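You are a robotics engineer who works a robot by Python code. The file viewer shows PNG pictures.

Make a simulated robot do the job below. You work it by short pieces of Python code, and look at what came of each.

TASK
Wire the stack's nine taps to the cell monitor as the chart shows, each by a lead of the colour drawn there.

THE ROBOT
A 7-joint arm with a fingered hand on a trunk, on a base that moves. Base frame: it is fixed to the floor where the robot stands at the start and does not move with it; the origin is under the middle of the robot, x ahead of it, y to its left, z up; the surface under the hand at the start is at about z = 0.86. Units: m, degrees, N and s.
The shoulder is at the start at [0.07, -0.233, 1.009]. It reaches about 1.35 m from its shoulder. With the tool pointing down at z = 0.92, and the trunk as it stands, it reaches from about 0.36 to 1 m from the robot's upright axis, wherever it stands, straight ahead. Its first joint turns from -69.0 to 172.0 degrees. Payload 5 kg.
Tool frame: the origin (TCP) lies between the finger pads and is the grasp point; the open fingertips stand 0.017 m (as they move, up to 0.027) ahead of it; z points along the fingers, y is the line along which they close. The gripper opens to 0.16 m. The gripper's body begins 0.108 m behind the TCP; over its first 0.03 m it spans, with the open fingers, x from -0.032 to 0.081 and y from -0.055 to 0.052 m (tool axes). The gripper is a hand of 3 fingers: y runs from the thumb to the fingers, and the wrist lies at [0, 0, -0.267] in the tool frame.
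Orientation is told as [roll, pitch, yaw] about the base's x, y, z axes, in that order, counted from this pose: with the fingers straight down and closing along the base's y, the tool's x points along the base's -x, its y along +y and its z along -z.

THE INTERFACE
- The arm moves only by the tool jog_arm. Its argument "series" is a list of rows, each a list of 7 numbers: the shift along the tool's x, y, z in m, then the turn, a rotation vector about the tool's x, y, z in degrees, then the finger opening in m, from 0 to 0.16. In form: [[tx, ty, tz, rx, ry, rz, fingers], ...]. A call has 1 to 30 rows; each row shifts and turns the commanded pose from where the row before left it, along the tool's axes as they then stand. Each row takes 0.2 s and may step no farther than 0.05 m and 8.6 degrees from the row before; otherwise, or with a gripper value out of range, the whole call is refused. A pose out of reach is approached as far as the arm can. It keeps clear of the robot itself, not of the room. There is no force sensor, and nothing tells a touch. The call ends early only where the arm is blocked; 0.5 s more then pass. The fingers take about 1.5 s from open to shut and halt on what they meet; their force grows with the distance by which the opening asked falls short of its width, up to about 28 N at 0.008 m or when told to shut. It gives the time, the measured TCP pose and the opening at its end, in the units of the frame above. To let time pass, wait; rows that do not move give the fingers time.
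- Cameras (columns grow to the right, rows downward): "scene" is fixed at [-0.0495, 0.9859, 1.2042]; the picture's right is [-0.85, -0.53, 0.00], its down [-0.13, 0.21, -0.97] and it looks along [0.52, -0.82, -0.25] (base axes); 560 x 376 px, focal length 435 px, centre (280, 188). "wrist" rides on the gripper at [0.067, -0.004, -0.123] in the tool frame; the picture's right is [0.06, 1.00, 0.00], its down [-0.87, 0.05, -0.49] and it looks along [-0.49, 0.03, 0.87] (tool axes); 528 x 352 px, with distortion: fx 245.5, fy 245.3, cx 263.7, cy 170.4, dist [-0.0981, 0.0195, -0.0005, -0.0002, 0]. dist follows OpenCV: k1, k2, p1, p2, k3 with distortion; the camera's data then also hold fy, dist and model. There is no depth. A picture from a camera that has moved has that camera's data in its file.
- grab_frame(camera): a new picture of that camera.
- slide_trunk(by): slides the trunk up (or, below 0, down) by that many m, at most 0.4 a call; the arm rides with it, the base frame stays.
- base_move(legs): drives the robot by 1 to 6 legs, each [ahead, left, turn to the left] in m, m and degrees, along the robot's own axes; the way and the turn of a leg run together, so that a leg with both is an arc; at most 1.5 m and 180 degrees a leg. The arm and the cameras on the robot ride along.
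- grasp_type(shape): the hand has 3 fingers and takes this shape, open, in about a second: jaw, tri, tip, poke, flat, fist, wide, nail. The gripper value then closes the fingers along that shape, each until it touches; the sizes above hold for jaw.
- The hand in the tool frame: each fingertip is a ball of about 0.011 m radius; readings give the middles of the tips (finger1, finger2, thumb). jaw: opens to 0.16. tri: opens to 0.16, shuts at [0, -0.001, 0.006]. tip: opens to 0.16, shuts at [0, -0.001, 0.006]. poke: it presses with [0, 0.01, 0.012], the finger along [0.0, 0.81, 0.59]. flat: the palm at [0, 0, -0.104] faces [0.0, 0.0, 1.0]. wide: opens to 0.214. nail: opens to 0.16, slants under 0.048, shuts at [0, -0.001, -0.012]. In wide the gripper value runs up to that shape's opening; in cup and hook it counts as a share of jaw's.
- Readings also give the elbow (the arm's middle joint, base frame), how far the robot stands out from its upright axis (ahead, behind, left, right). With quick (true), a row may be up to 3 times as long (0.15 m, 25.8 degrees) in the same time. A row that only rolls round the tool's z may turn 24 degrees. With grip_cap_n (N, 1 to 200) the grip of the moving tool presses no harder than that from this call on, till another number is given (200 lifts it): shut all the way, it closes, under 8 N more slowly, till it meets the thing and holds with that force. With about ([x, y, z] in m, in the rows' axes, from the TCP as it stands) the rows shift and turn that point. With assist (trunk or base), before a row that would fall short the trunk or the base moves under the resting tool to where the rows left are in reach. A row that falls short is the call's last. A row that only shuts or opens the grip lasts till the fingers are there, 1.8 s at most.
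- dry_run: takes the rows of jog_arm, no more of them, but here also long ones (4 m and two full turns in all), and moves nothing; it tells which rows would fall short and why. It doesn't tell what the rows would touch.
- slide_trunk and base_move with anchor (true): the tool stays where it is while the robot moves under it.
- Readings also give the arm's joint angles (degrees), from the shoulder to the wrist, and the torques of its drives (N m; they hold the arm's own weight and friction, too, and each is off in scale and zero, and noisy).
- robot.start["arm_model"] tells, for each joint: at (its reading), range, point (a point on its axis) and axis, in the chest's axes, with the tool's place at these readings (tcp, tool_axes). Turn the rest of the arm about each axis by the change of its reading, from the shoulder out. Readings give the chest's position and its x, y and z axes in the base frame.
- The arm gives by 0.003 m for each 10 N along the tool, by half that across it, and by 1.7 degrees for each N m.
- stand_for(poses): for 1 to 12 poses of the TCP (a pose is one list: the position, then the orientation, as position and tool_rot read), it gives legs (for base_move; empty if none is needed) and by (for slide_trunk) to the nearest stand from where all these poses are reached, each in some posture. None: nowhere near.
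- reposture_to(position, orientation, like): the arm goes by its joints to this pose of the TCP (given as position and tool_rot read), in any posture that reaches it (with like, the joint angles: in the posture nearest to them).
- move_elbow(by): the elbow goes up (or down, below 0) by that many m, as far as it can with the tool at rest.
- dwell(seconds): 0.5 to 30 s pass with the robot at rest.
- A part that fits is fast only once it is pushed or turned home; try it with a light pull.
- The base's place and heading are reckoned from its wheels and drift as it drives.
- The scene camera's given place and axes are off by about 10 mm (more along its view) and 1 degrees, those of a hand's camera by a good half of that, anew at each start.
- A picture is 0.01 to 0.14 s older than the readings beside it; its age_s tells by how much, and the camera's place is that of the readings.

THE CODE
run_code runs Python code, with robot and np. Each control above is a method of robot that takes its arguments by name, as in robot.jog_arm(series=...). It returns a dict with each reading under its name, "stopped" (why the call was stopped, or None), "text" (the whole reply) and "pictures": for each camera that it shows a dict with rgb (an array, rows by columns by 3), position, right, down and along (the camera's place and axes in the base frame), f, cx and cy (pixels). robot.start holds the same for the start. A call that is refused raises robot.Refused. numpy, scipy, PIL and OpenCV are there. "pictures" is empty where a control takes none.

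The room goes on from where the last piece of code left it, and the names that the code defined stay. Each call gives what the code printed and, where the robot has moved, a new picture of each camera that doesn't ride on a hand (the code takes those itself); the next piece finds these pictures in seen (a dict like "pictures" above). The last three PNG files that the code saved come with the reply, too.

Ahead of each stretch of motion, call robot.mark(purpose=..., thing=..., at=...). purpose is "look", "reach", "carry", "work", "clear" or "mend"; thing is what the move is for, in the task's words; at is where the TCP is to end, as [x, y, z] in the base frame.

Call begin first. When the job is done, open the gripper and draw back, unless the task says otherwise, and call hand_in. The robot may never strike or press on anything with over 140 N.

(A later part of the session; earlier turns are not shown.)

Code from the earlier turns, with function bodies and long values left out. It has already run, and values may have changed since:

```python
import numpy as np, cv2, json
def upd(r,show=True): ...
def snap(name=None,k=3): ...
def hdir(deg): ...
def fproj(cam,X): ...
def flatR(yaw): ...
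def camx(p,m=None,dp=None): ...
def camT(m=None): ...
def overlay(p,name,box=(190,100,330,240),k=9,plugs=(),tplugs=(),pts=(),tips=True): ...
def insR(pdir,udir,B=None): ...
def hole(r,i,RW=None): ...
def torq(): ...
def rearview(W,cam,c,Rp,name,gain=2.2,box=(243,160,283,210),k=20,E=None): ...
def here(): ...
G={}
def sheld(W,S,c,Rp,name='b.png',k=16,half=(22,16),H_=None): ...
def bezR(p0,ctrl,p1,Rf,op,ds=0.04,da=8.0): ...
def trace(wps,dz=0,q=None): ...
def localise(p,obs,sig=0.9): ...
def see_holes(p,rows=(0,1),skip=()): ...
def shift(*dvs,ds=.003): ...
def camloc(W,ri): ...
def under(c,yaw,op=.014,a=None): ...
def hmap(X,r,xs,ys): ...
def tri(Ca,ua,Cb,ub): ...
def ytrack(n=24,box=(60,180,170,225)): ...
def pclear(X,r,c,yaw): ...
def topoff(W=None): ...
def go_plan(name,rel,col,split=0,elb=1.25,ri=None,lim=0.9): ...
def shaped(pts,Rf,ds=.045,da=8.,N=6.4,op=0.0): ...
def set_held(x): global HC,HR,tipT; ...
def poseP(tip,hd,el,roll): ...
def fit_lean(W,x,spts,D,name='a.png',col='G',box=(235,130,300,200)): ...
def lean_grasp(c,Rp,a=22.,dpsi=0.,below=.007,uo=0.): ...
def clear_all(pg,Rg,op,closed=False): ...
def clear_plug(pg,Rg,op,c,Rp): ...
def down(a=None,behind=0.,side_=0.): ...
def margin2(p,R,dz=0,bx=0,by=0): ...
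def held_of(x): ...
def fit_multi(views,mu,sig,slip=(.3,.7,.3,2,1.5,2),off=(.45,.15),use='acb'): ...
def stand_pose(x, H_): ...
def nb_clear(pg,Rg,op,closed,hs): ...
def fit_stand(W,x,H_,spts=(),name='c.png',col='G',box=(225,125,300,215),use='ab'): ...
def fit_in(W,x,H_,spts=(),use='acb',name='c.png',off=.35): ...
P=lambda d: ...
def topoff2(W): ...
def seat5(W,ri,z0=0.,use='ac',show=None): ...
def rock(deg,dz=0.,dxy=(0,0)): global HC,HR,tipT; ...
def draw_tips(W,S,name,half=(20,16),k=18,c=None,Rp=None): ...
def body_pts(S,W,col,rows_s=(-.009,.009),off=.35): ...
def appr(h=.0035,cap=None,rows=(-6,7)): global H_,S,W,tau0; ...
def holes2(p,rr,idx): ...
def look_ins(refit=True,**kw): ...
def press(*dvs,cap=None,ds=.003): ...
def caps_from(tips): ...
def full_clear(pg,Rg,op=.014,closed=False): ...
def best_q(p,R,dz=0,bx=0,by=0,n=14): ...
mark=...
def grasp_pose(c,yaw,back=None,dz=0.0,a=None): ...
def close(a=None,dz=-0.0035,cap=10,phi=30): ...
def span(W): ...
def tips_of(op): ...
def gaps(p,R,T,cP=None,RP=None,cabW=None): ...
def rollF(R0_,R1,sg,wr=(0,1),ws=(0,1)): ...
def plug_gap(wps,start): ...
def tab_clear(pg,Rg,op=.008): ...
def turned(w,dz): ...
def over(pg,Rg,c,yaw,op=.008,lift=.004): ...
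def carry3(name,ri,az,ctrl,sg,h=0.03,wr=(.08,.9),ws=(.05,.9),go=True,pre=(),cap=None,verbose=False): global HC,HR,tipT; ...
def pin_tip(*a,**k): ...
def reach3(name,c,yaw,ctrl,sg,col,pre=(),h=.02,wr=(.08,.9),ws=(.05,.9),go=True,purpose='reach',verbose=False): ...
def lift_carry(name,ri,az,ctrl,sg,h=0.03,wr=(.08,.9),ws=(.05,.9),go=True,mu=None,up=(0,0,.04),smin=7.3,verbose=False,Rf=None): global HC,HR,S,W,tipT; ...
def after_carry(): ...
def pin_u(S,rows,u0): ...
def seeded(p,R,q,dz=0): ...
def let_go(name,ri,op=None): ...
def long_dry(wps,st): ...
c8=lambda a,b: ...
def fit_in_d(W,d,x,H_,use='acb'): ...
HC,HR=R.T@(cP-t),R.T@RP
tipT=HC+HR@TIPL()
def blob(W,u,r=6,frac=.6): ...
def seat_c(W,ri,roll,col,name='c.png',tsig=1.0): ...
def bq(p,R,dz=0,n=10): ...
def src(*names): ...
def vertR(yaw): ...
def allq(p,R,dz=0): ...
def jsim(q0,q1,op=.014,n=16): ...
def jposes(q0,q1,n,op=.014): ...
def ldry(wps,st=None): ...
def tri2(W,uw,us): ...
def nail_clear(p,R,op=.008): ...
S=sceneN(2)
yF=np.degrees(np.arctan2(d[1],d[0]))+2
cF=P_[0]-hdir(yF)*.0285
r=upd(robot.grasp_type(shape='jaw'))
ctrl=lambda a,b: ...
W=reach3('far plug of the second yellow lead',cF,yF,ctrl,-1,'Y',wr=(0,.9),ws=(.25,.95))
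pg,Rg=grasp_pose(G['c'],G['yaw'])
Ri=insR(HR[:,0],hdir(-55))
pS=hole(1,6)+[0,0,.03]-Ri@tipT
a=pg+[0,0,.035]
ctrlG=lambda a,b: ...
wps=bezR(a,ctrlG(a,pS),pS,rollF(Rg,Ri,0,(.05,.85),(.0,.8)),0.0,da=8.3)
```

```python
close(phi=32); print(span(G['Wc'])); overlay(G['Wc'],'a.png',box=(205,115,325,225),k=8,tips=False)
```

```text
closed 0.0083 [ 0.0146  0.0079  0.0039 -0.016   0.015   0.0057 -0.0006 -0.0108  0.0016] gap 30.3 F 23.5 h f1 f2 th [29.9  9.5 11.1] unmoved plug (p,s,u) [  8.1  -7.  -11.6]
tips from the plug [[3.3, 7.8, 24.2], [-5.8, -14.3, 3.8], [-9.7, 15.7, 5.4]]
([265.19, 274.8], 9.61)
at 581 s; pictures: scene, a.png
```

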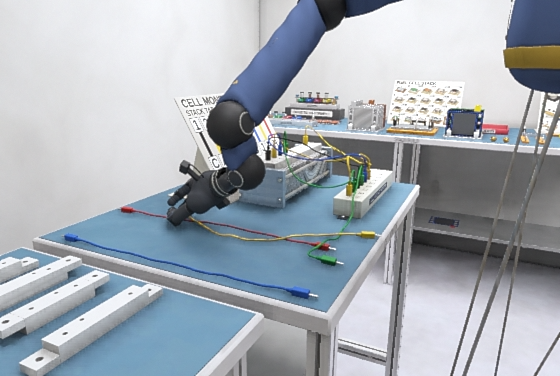

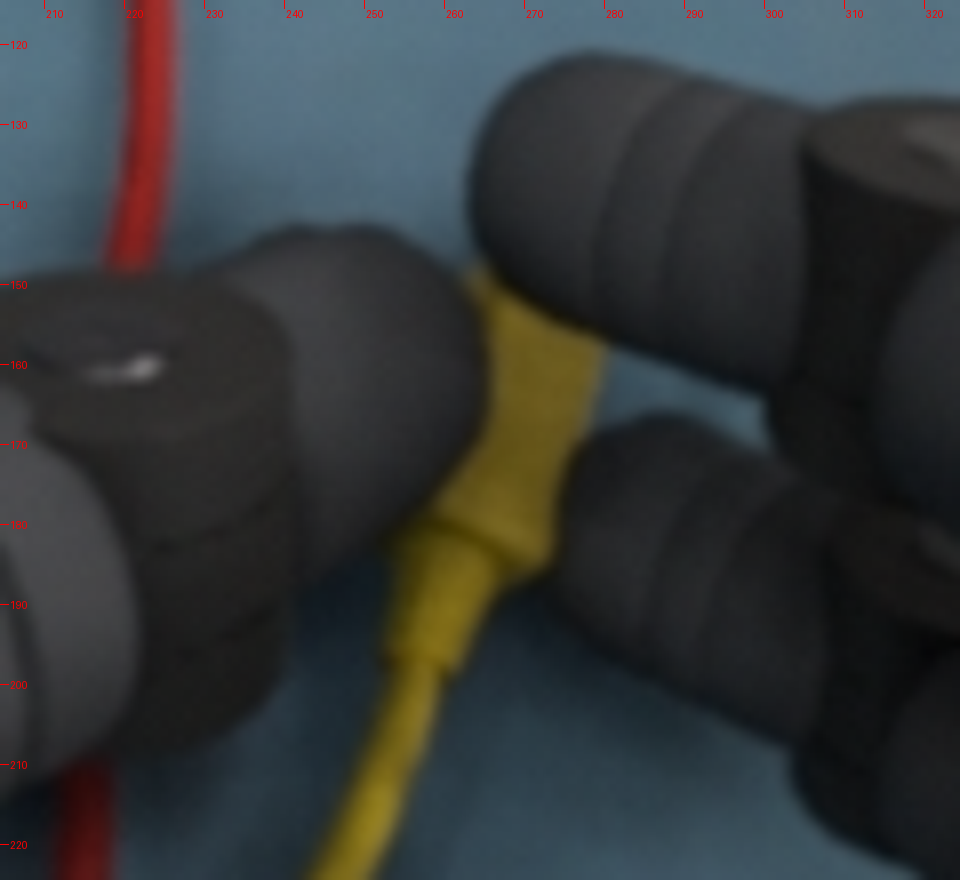

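```python
if lift_carry('yellow lead into socket G',(1,6),-55,ctrlG,0,mu=np.array([.5,0,-2.5,-4,-1,2.]),wr=(.05,.85),ws=(0,.8)) is not None: after_carry()
```

```text
{'stack': (0.085, 'cam'), 'mon': (0.042, 'f1'), 'chart': (0.066, 'f2P'), 'table': (0.06, 'thP')} ik 0.0 [  79.   64. -105.  110.  -65.   19. -113.]
plug gap (0.031, 21)
25 every row is in reach
lifted ([262.63, 273.39], 10.76) 0.006
t 586.7 stop None p [0.3798, -0.1678, 0.9717] rot [-16.5, -27.6, 160.6] op 0.0029 q [87.1, 62.7, -115.9, 110.4, -59.6, 20.3, -111.2]
[ 0.0155  0.0057  0.0045 -0.0148  0.0145  0.007  -0.0002 -0.0113  0.0041]
span ([264.71, 272.2], 7.49)
holes [(1, 6), (1, 7), (1, 8)] dp [0.16 0.2  0.18 0.02 0.   0.05] res 2.2
scene tip [370.36 165.8 ] root [370.74 160.27]
at 587 s; pictures: scene, a.png, b.png, c.png
```

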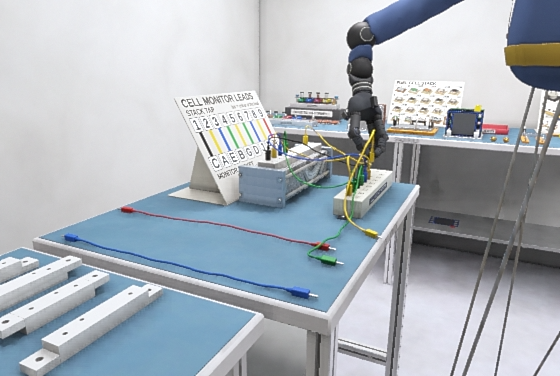

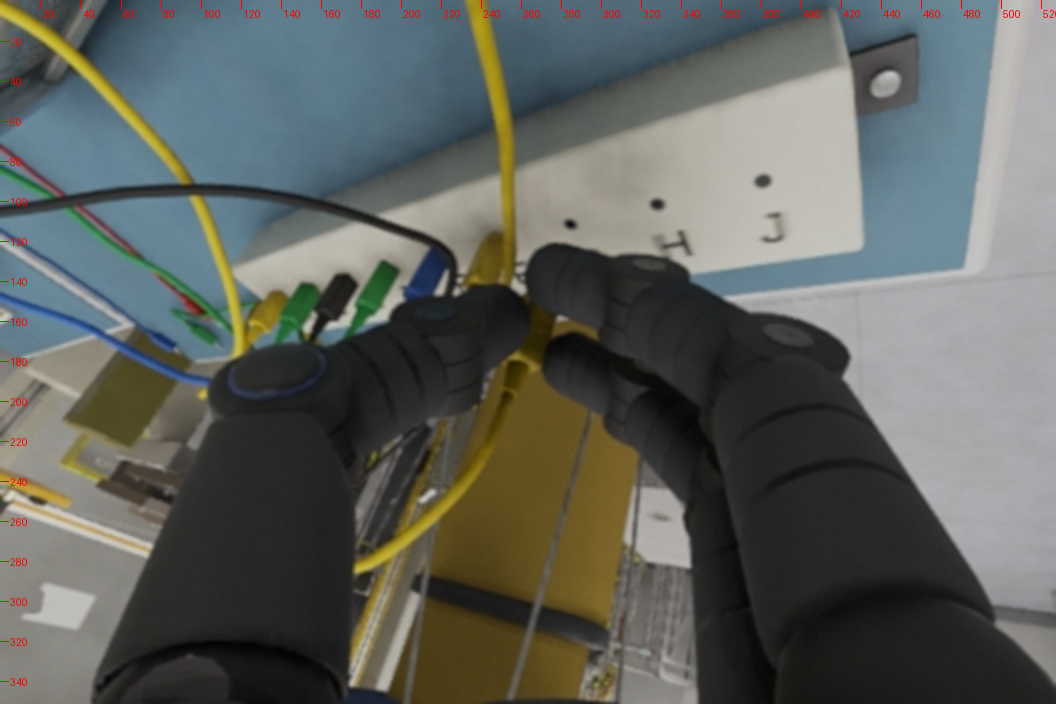

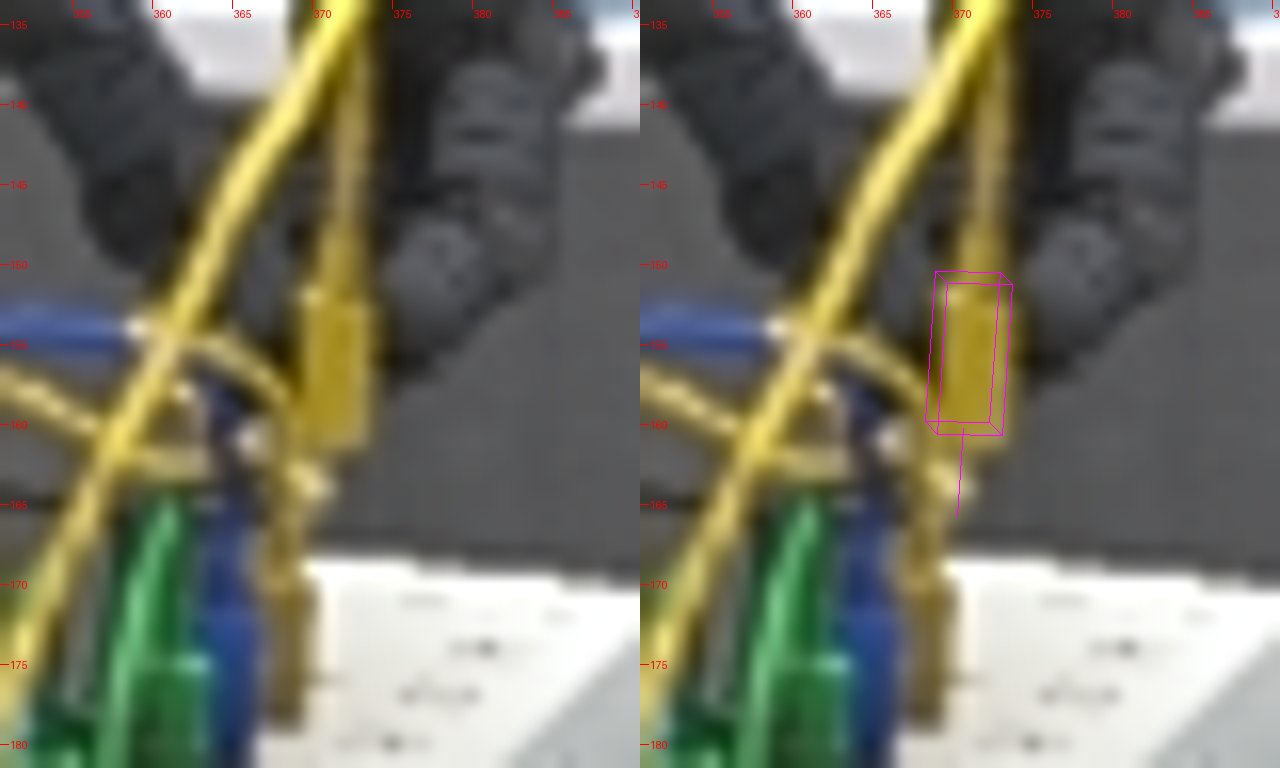

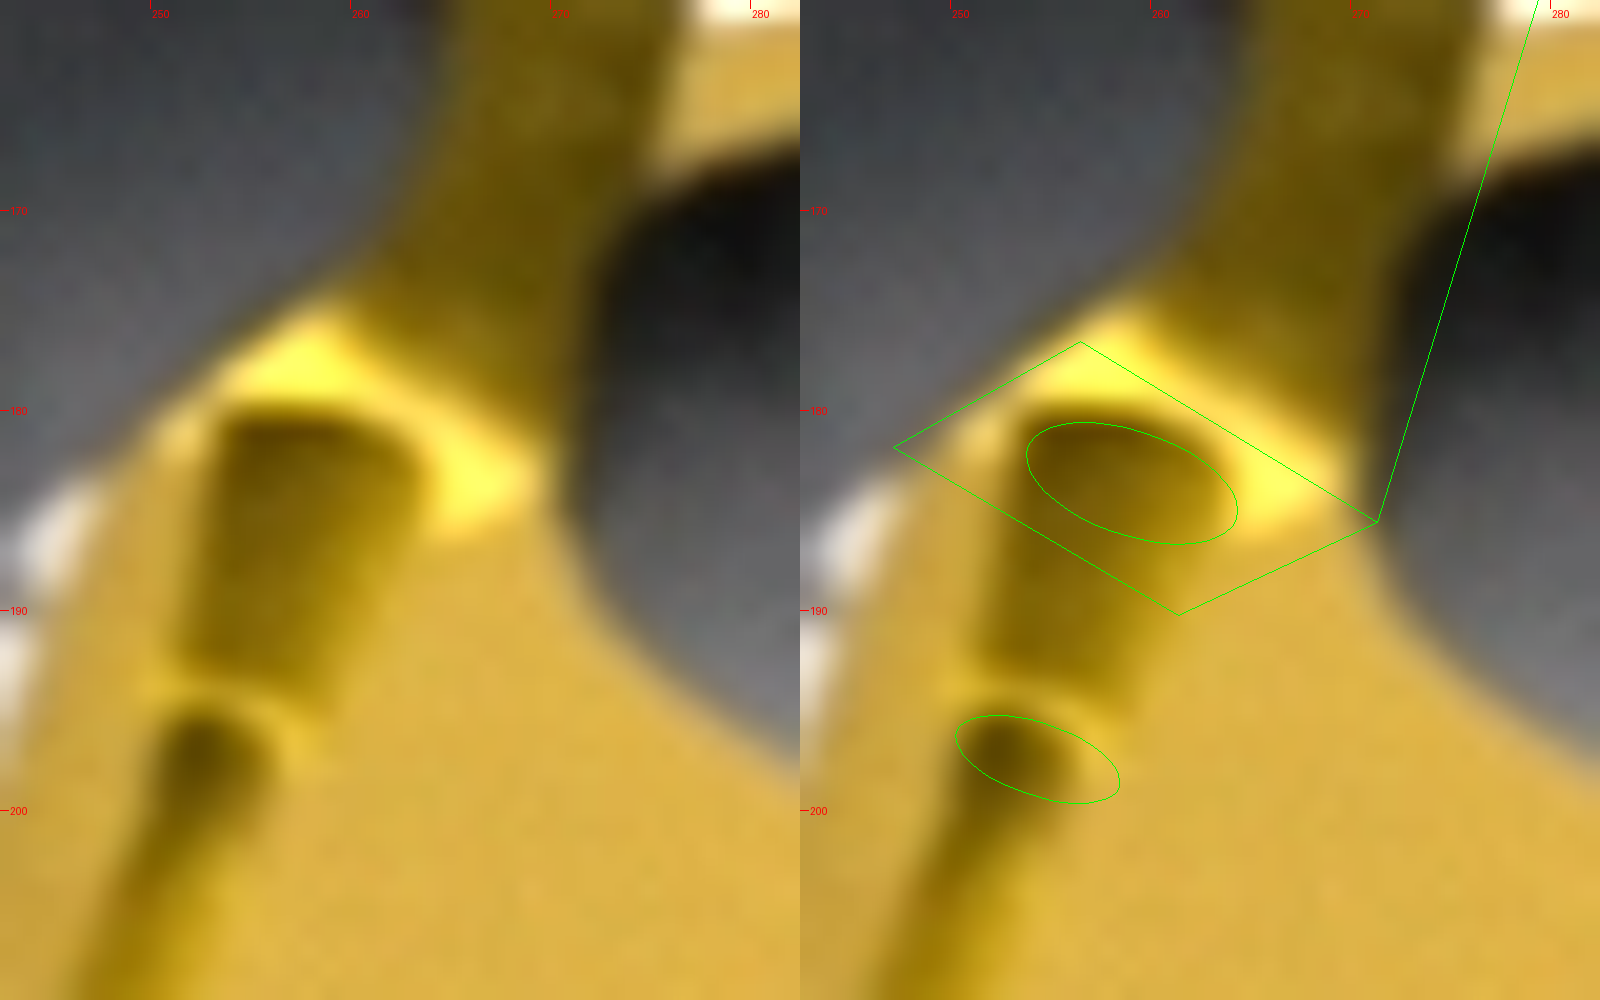

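```python
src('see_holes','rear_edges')
ob=[(1,i,W,blob(W,u,6)) for i,u in((6,(284.5,111.5)),(7,(328,101.5)),(8,(381,90)))]
print([o[3].round(2) for o in ob],[o[3].round(2) for o in see_holes(W)],[o[3].round(2) for o in holes2(W,1,range(9))])
localise(W,ob); print([(fproj(camx(W),hole(1,i))[0]-u).round(2) for _,i,_,u in ob])
f=S['f32']; print(np.arange(366,377))
for v in range(150,170): print(v,((f[v,366:377,0]+f[v,366:377,1])/2-f[v,366:377,2]).round().astype(int),f[v,366:377,2].round().astype(int))
```

```text
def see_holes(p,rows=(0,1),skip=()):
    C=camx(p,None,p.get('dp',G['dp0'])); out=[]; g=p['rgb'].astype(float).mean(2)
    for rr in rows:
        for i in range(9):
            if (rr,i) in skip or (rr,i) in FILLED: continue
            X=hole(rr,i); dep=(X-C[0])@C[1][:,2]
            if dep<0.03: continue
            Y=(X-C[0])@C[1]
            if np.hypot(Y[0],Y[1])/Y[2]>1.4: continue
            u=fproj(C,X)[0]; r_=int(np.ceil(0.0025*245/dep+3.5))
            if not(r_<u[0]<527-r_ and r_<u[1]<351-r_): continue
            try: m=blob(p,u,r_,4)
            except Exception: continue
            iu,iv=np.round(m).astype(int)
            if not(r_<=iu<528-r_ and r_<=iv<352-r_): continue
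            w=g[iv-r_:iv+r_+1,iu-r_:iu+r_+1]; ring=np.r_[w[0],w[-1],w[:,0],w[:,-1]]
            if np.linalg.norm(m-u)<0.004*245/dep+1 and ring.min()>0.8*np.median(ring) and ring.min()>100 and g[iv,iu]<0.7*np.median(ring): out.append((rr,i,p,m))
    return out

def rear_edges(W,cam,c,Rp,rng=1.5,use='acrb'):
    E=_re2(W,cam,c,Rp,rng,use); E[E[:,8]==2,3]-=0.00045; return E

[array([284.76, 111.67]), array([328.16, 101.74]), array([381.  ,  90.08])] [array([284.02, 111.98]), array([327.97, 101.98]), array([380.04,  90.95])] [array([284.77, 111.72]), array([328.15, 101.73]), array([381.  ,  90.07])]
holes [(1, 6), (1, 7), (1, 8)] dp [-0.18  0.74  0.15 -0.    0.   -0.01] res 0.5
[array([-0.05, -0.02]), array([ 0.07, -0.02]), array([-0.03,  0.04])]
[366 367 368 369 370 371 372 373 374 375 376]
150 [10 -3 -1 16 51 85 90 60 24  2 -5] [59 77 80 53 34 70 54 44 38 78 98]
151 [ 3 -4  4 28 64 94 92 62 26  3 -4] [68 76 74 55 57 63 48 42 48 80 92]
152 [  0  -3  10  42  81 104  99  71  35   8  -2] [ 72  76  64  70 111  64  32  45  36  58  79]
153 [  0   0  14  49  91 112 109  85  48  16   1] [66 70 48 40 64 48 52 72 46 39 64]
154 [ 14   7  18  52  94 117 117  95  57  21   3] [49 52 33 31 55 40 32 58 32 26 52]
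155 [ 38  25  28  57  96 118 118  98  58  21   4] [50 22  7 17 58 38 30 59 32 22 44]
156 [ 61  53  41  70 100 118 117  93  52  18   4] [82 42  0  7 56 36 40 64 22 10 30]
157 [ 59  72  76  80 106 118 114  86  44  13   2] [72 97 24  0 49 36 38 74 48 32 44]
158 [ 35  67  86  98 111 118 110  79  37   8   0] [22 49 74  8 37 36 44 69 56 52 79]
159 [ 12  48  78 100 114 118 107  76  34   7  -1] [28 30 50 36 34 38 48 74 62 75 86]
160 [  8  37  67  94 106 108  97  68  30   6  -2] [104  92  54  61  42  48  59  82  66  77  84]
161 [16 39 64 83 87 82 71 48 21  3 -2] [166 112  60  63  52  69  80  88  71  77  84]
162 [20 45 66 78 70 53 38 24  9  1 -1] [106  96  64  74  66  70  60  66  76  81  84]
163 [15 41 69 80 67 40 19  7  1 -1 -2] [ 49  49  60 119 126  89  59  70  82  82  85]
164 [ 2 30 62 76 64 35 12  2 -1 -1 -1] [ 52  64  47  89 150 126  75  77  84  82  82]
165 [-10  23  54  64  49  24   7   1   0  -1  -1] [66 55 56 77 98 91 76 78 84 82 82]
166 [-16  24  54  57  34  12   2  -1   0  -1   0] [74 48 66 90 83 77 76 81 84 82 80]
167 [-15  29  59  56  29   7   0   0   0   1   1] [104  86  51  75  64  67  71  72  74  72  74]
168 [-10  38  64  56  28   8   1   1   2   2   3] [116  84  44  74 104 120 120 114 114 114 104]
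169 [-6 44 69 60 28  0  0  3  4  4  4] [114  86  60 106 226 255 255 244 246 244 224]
at 587 s; pictures: none, as the robot has not moved
```

```python
def see_holes(p,rows=(0,1),skip=()): return [o for rr in rows for o in holes2(p,rr,range(9)) if (o[0],o[1]) not in skip and ((hole(o[0],o[1])-camx(p)[0])@camx(p)[1][:,2])>.03]
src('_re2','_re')
sp1=[(-.009,(371.5,153.3),(.15,9)),(.011,(371.0,160),(.2,9)),(.0135,(371.0,161.3),(9,.35))]
W1_=W
for use in('acrb','abr','acr'):
    fit_multi([(W,sp1)],np.array([.5,0,-2.5,-4,-1,2.]),[1.5,1.5,1.5,6,4,4],off=(.4,.1),use=use)
fit_multi([(W,sp1)],np.array([.5,0,-2.5,-4,-1,2.]),[1.5,1.5,1.5,6,4,4],off=(.4,.1),use='acrb')
sheld(W,S,HC,HR,half=(14,18),k=22); rearview(W,camT(),HC,HR,'c.png',2.0)
```

```text
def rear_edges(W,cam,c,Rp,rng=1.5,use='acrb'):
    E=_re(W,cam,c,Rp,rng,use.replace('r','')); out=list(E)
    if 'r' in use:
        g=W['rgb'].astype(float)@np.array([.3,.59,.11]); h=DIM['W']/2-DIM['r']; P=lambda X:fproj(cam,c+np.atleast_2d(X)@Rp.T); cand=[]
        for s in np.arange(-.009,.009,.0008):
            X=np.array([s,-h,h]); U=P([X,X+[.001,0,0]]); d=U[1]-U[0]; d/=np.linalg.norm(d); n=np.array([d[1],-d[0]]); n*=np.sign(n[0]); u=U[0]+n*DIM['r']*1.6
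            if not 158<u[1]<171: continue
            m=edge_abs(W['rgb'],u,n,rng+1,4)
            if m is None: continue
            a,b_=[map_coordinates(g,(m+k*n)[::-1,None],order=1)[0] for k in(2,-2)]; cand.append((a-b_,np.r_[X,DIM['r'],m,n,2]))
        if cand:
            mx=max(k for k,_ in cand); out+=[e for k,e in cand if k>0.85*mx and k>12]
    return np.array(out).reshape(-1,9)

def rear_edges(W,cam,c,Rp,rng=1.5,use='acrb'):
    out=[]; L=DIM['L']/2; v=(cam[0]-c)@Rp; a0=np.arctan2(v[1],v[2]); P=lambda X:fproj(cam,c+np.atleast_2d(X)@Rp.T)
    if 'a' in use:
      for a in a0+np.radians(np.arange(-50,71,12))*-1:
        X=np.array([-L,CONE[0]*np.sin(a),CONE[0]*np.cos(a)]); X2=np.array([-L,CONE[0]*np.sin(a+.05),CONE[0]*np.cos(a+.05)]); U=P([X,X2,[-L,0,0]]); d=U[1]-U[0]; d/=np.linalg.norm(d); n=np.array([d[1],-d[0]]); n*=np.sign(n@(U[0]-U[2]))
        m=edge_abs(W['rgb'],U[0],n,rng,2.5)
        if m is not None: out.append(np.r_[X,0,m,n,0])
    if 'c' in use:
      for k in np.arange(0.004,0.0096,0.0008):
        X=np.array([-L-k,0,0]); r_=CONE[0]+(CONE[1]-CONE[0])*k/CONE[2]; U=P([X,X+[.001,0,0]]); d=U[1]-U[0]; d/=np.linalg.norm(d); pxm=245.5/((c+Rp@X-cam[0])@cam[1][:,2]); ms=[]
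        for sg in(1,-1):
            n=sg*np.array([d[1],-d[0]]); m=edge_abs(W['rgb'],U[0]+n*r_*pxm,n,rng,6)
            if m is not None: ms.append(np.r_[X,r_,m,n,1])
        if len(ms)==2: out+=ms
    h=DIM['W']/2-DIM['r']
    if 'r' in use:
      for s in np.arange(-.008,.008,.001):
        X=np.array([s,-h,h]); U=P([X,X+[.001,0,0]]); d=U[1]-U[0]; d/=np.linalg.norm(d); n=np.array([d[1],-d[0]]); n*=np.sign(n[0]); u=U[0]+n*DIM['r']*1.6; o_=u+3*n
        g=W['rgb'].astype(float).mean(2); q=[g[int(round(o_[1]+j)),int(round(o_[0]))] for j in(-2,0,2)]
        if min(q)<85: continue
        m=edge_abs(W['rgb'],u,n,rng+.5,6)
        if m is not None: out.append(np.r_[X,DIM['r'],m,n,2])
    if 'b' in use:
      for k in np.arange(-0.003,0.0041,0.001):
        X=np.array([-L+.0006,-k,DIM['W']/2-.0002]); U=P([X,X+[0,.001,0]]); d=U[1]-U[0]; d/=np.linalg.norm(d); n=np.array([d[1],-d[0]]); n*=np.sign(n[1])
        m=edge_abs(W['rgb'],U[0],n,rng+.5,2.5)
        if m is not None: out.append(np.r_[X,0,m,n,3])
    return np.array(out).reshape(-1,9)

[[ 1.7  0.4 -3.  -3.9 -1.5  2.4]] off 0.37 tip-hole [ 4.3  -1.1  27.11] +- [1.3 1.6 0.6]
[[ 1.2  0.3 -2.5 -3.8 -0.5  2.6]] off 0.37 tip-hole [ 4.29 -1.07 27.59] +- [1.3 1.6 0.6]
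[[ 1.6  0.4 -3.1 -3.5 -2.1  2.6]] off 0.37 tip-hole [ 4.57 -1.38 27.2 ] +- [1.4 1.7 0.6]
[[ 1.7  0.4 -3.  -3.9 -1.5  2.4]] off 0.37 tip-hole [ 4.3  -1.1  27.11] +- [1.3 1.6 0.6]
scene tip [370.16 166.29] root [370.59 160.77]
at 587 s; pictures: b.png, c.png
```

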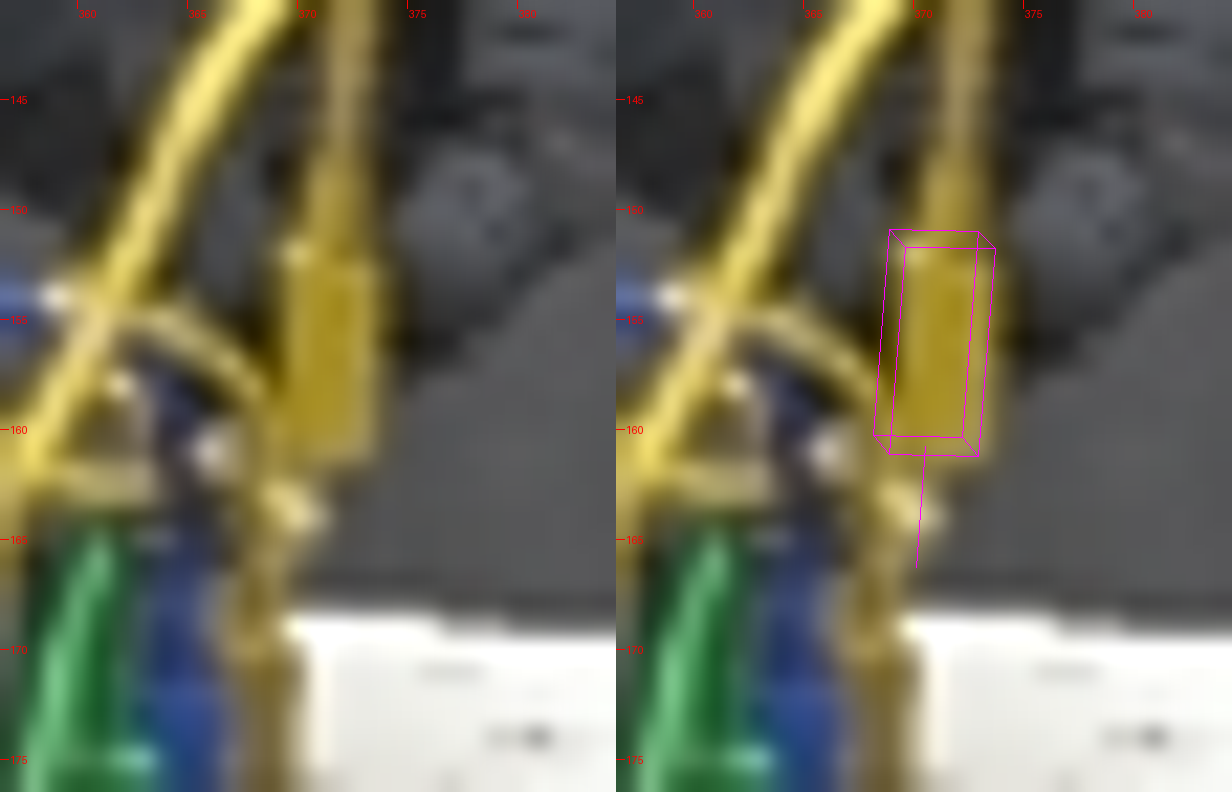

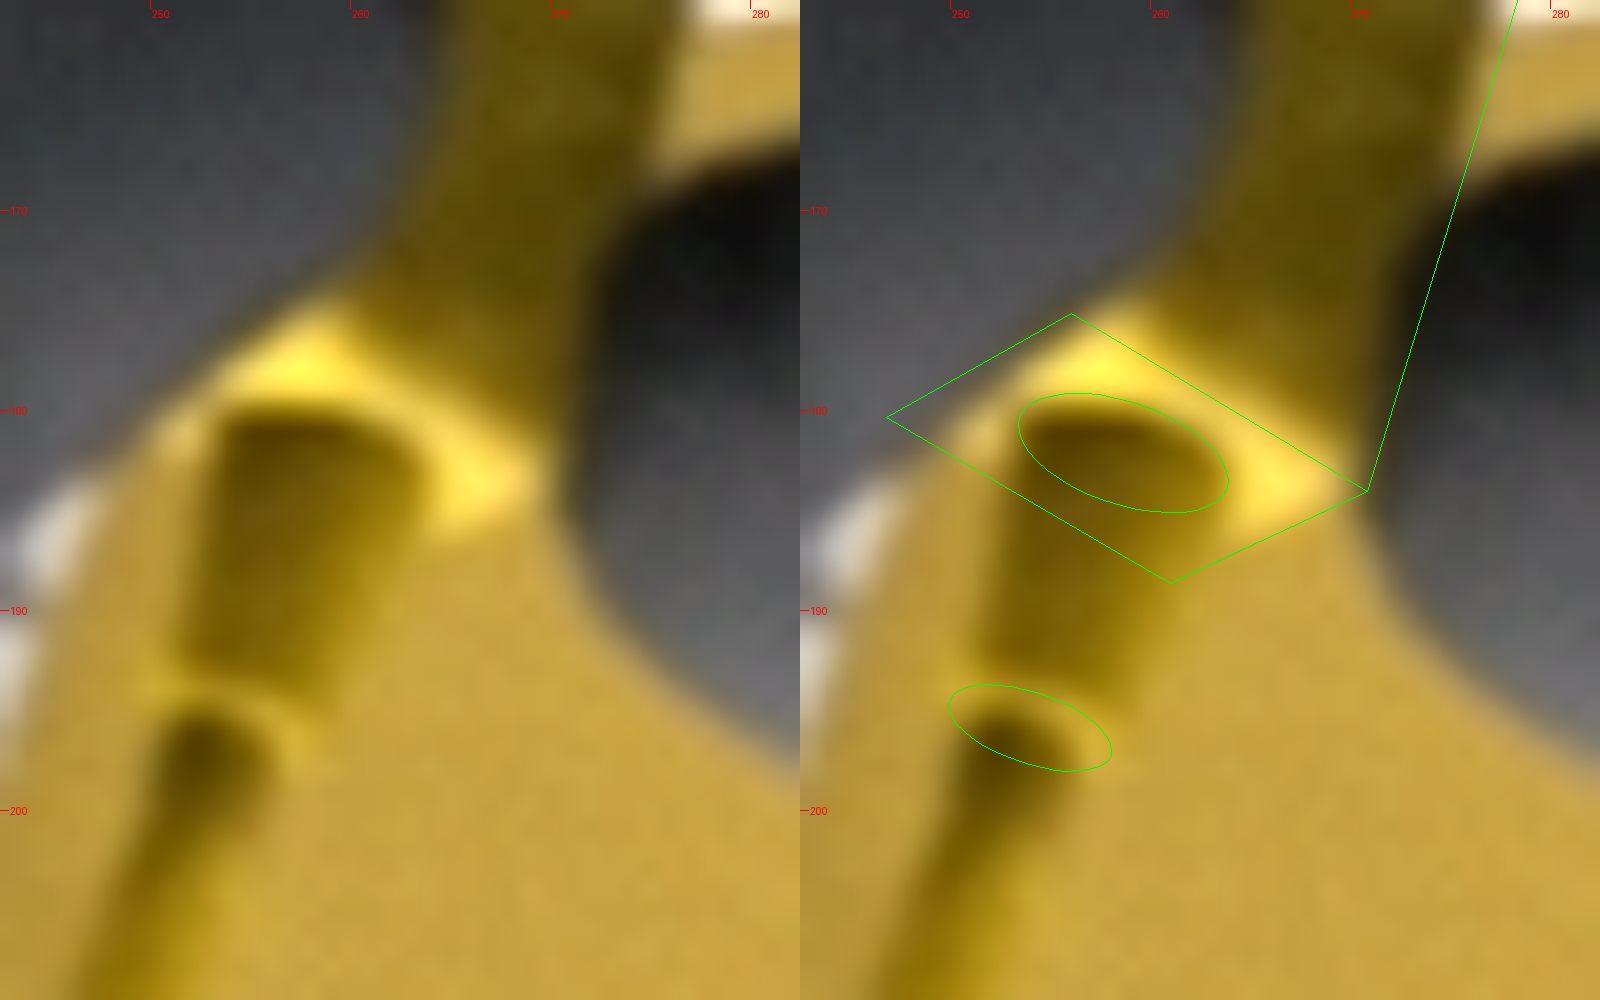

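```python
x1=G['x'].copy(); sp2=appr()
```

```text
holes [(1, 8)] dp [-0.09  0.42  0.08 -0.    0.   -0.  ] res 0.0
[-1.24  0.39  1.82] [ 0.0152  0.0076  0.0054 -0.0151  0.0141  0.0073  0.     -0.013   0.0039]
scene tip [371.25 175.32] root [371.61 169.84]
hole 370.84 175.86
[367 368 369 370 371 372 373 374 375]
169 [146 110 119 149 136 133 134 176 228] [124 119 157 254 255 255 248 249 248]
170 [123 124 120 134 139 126 138 182 239] [128 142 136 182 255 252 248 252 254]
171 [ 91  94  95 121 175 133 181 229 228] [102 108 104 138 246 240 238 240 242]
172 [ 94  86  90 125 179 149 190 206 213] [100 100 104 147 243 238 235 238 240]
173 [ 89  92  89 123 160 152 188 199 207] [ 94 101 106 168 240 237 235 236 238]
174 [ 90  92  95 127 149 155 190 200 204] [ 96 102 106 172 240 234 232 233 234]
175 [100  91  96 144 164 160 190 197 207] [108 102 104 168 232 228 227 230 230]
176 [ 89  85  87 125 151 180 185 194 208] [ 98  92  93 145 194 211 226 228 229]
177 [ 82  78  91 169 206 209 193 199 208] [ 88  87  99 190 228 223 224 226 224]
-0.009 162 366.95 374.8 centre 370.88 model 372.46
0.009 168 367.1 374.38 centre 370.74 model 372.06
at 588 s; pictures: scene, a.png, b.png, c.png
```

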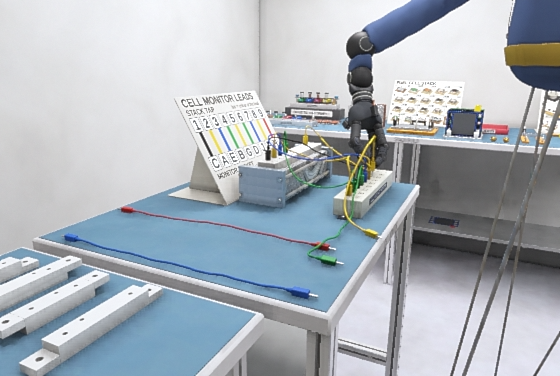

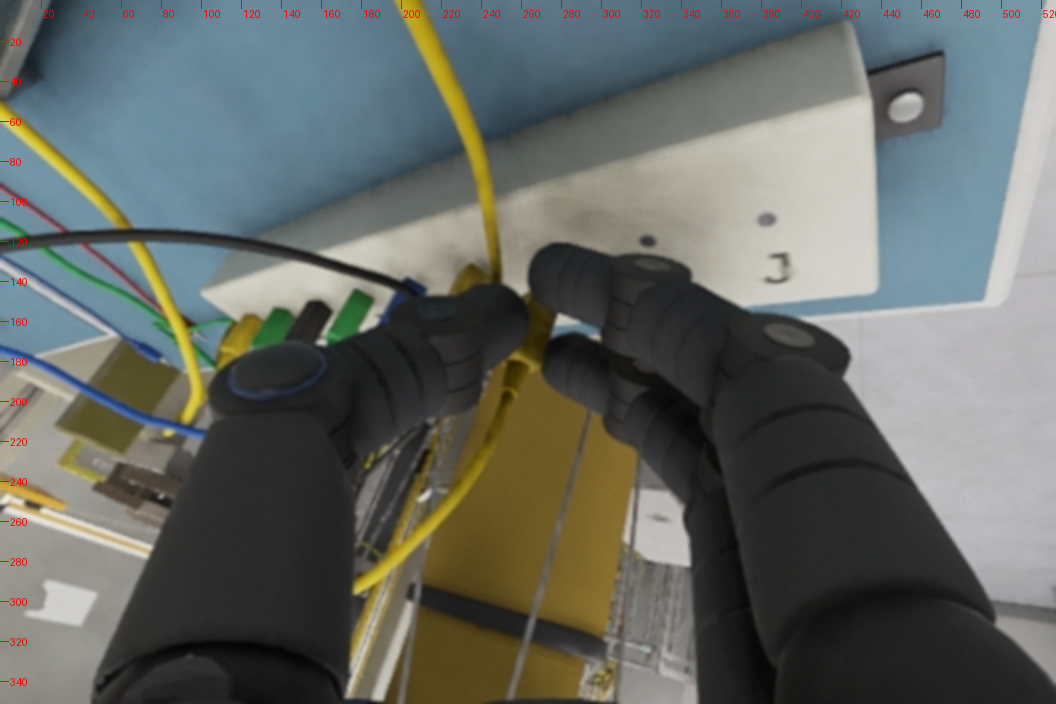

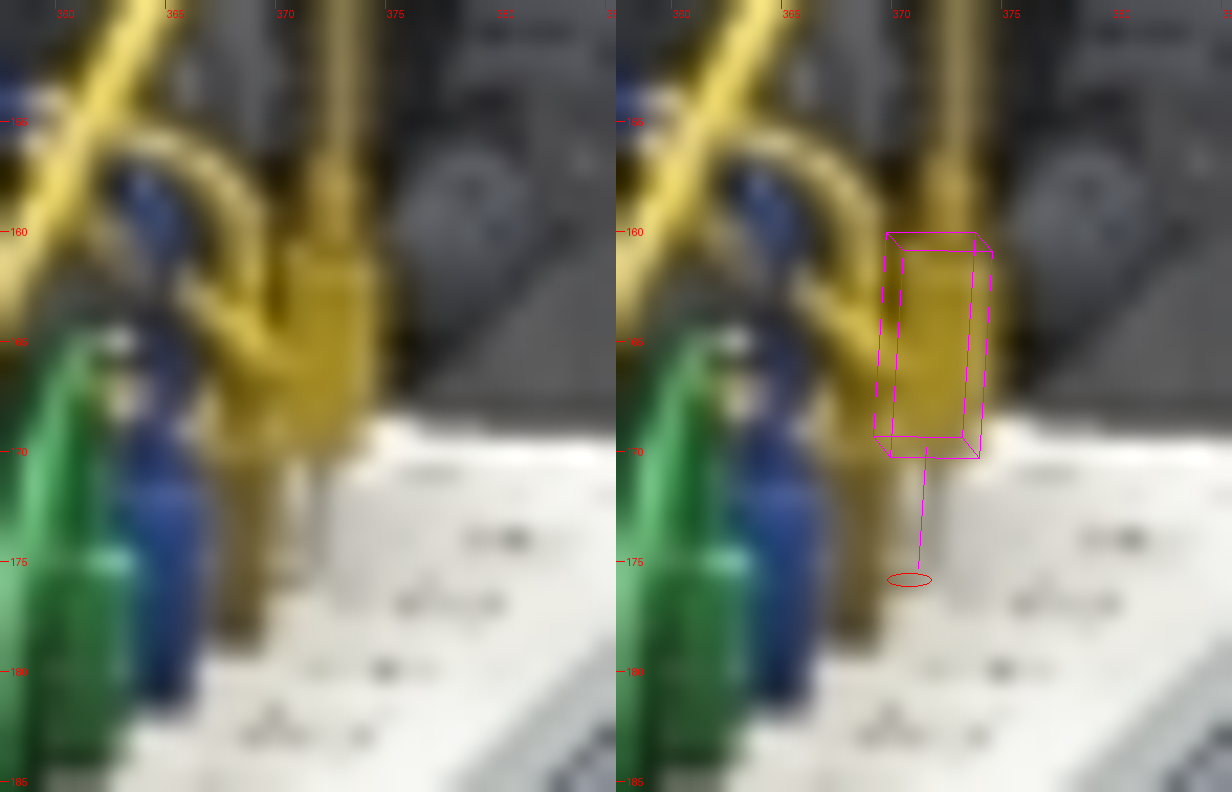

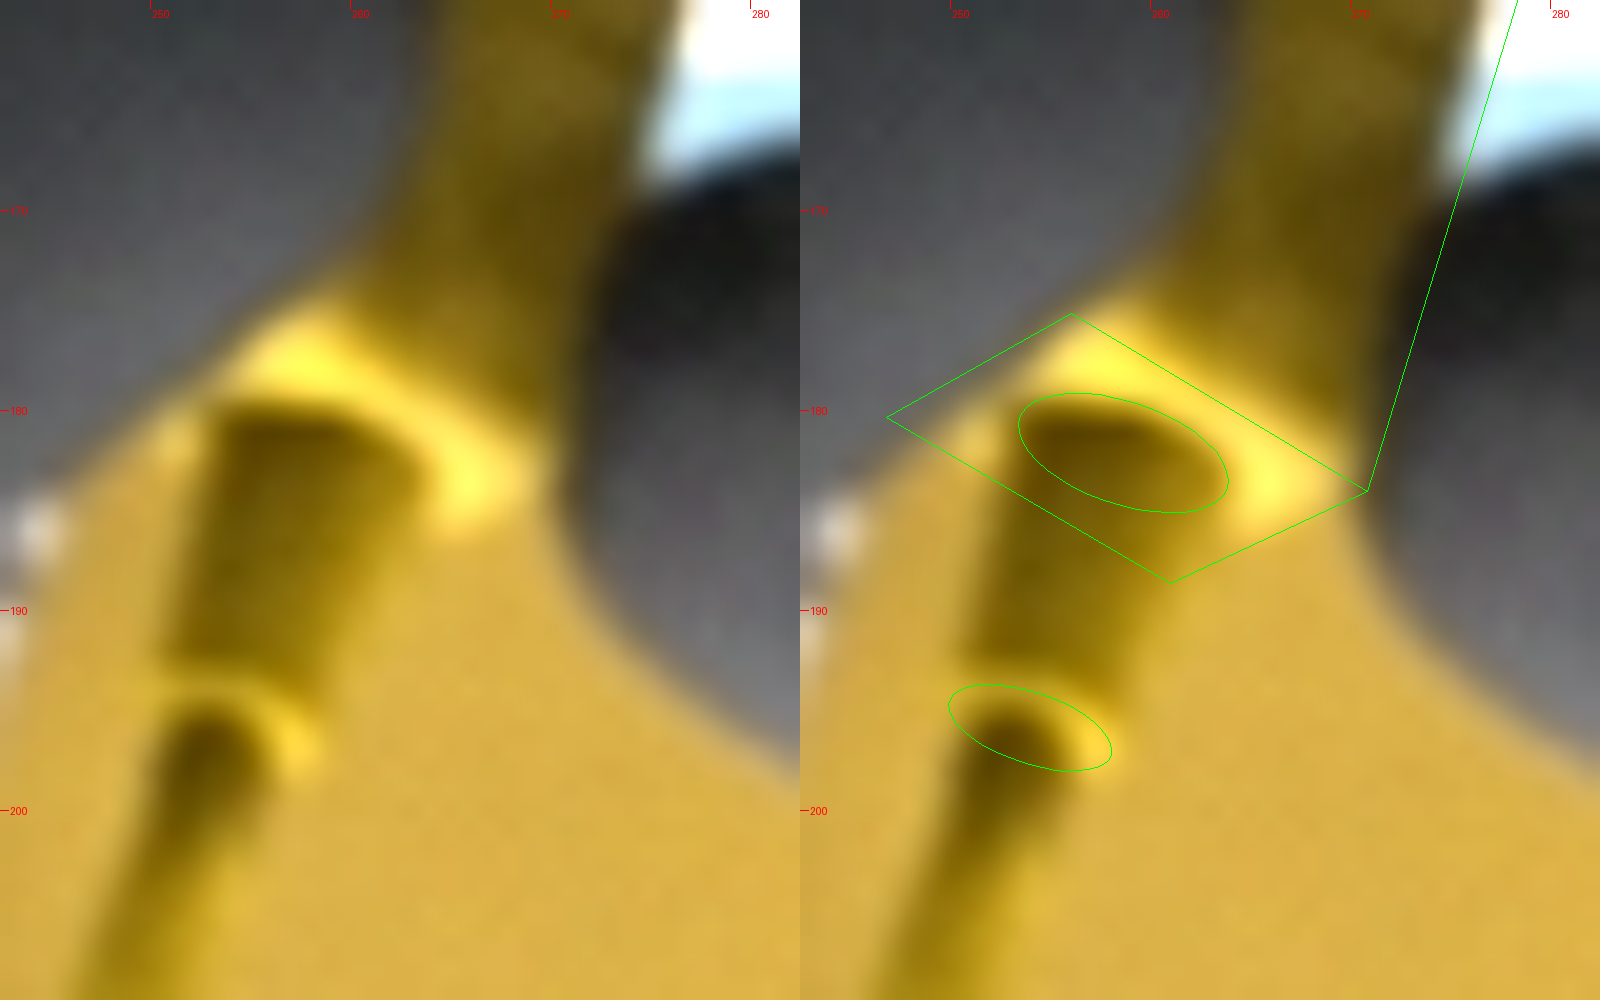

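```python
W2_=W; localise(W,[(1,7,W,blob(W,(323.3,120),4)),(1,8,W,blob(W,(382.5,109),7))])
f=S['f32']; f0=G['Ss']['f32']
for v in range(171,178): print(v,(f[v,369:376].mean(1)/f0[v,369:376].mean(1)).round(2))
sp2=[(-.009,(374.8-2.35,162),(.2,9)),(.009,(374.38-2.35,168),(.25,9)),(.024,(371.65,173.5),(.15,9))]
for use in('acrb','abr'):
    fit_multi([(W1_,sp1),(W,sp2)],np.array([.5,0,-2.5,-4,-1,2.]),[1.5,1.5,1.5,6,4,4],off=(.4,.1),use=use)
print(span(W))
```

```text
holes [(1, 7), (1, 8)] dp [-0.77  0.4  -0.69  0.    0.   -0.  ] res 0.5
171 [0.89 0.84 0.68 0.53 0.74 0.94 0.95]
172 [0.86 0.84 0.73 0.62 0.8  0.86 0.89]
173 [0.83 0.72 0.65 0.63 0.8  0.84 0.87]
174 [0.89 0.73 0.61 0.66 0.82 0.86 0.87]
175 [0.92 0.85 0.7  0.7  0.83 0.86 0.9 ]
176 [0.93 0.86 0.77 0.85 0.82 0.85 0.9 ]
177 [0.92 0.89 0.9  0.93 0.86 0.88 0.93]
[[ 1.8  0.4 -2.9 -3.5 -3.2  2.5]
 [ 1.8  0.7 -2.8 -3.4 -3.5  2.6]] off 0.34 tip-hole [-0.76 -0.69  0.98] +- [0.9 1.1 0.5]
[[ 1.   0.4 -2.1 -3.8 -0.9  2.8]
 [ 1.   0.6 -2.1 -3.8 -1.2  3.2]] off 0.36 tip-hole [-0.93  0.06  1.69] +- [0.8 1.1 0.6]
([264.23, 271.87], 7.64)
at 588 s; pictures: none, as the robot has not moved
```

```python
fit_multi([(W1_,sp1),(W,sp2)],np.array([.5,0,-2.5,-4,-1,2.]),[1.5,1.5,1.5,6,4,4],off=(.4,.1),use='acrb')
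mark('work','yellow plug into socket G',here()[0]-[0,0,.017]); tau0=torq(); W=shift([.85,.35,-.3],[0,0,-5.7])
```

```text
[[ 1.8  0.4 -2.9 -3.5 -3.2  2.5]
 [ 1.8  0.7 -2.8 -3.4 -3.5  2.6]] off 0.34 tip-hole [-0.76 -0.69  0.98] +- [0.9 1.1 0.5]
holes [(1, 8)] dp [ 0.4   1.44 -0.32  0.01 -0.    0.  ] res 0.1
tip-hole [ 1.17 -0.85 -2.55] F [0.6 0.1 0.4] tips y [ 0.0076  0.0141 -0.013 ]
scene tip [370.5  176.61] root [370.92 171.19]
scene hole [370.84 175.86]
at 589 s; pictures: scene, b.png, c.png
```

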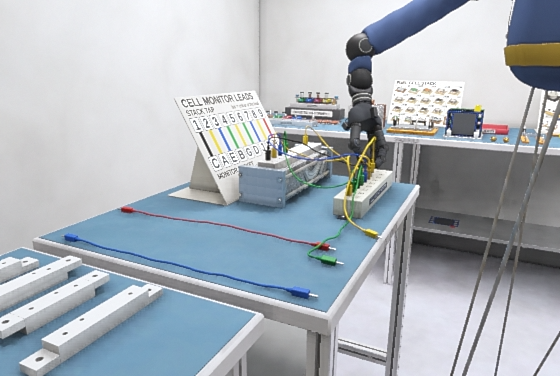

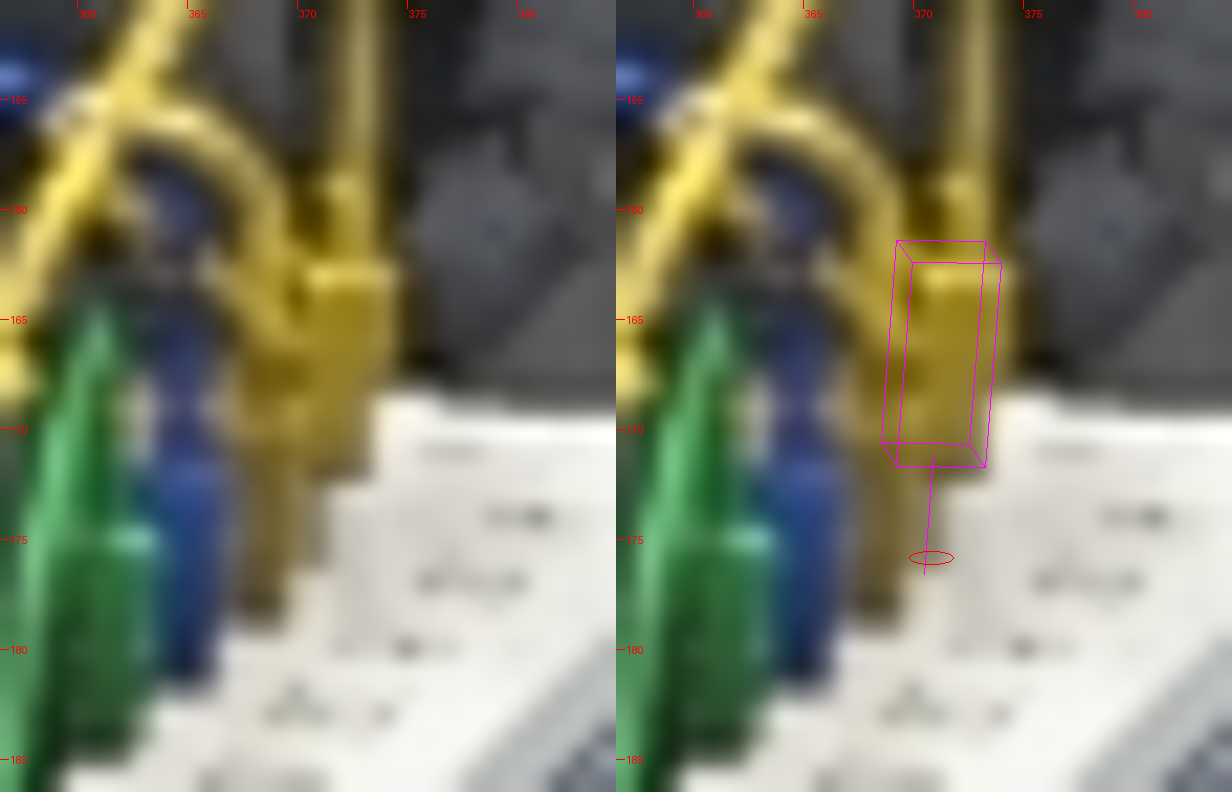

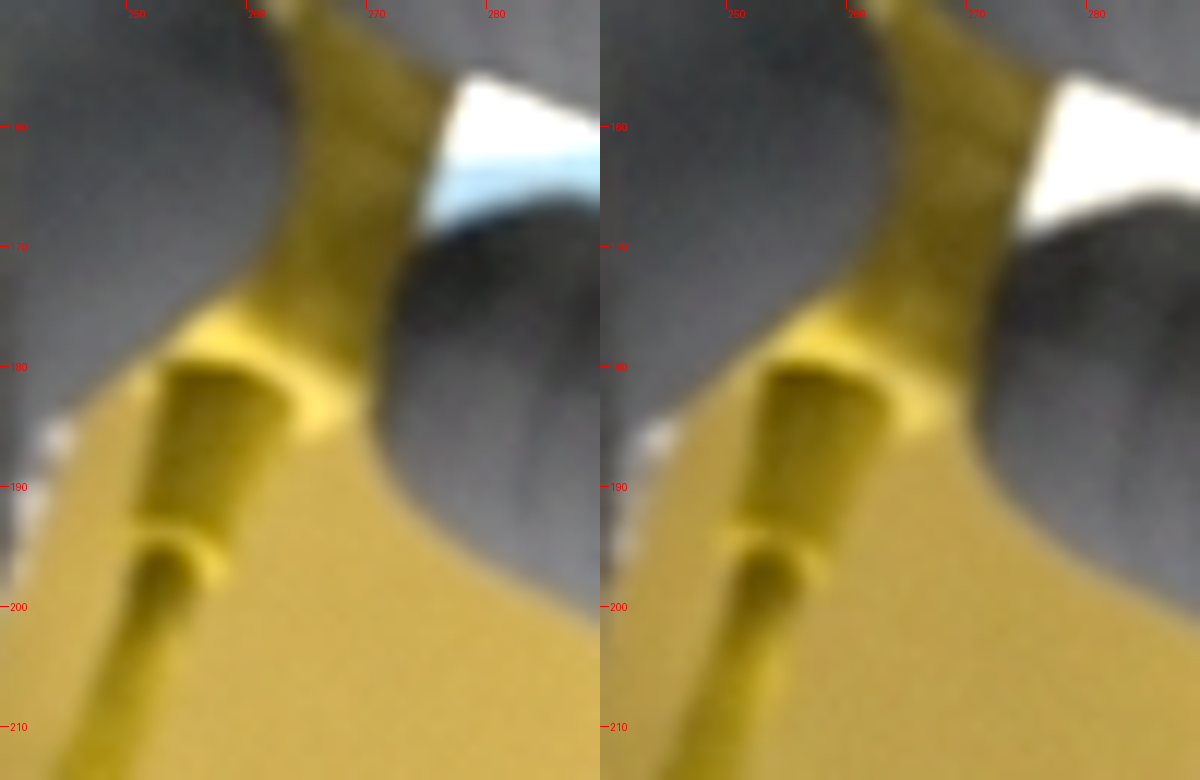

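```python
W,o=press([0,.2,-3],[0,0,-8.5],cap=200)
```

```text
holes [(1, 8)] dp [ 0.5   1.19 -0.46  0.01 -0.    0.  ] res 0.1
tip-hole [  0.95  -0.53 -12.03] F [-0.7 -1.1 11.2] tips y [ 0.0003  0.0154 -0.008 ]
scene tip [370.32 179.86] root [370.73 174.46]
scene hole [370.84 175.86]
top off xy, proud [-1.17 -0.63  4.84] slip in picture [ 1.7  -0.99]
at 590 s; pictures: scene, b.png, c.png
```

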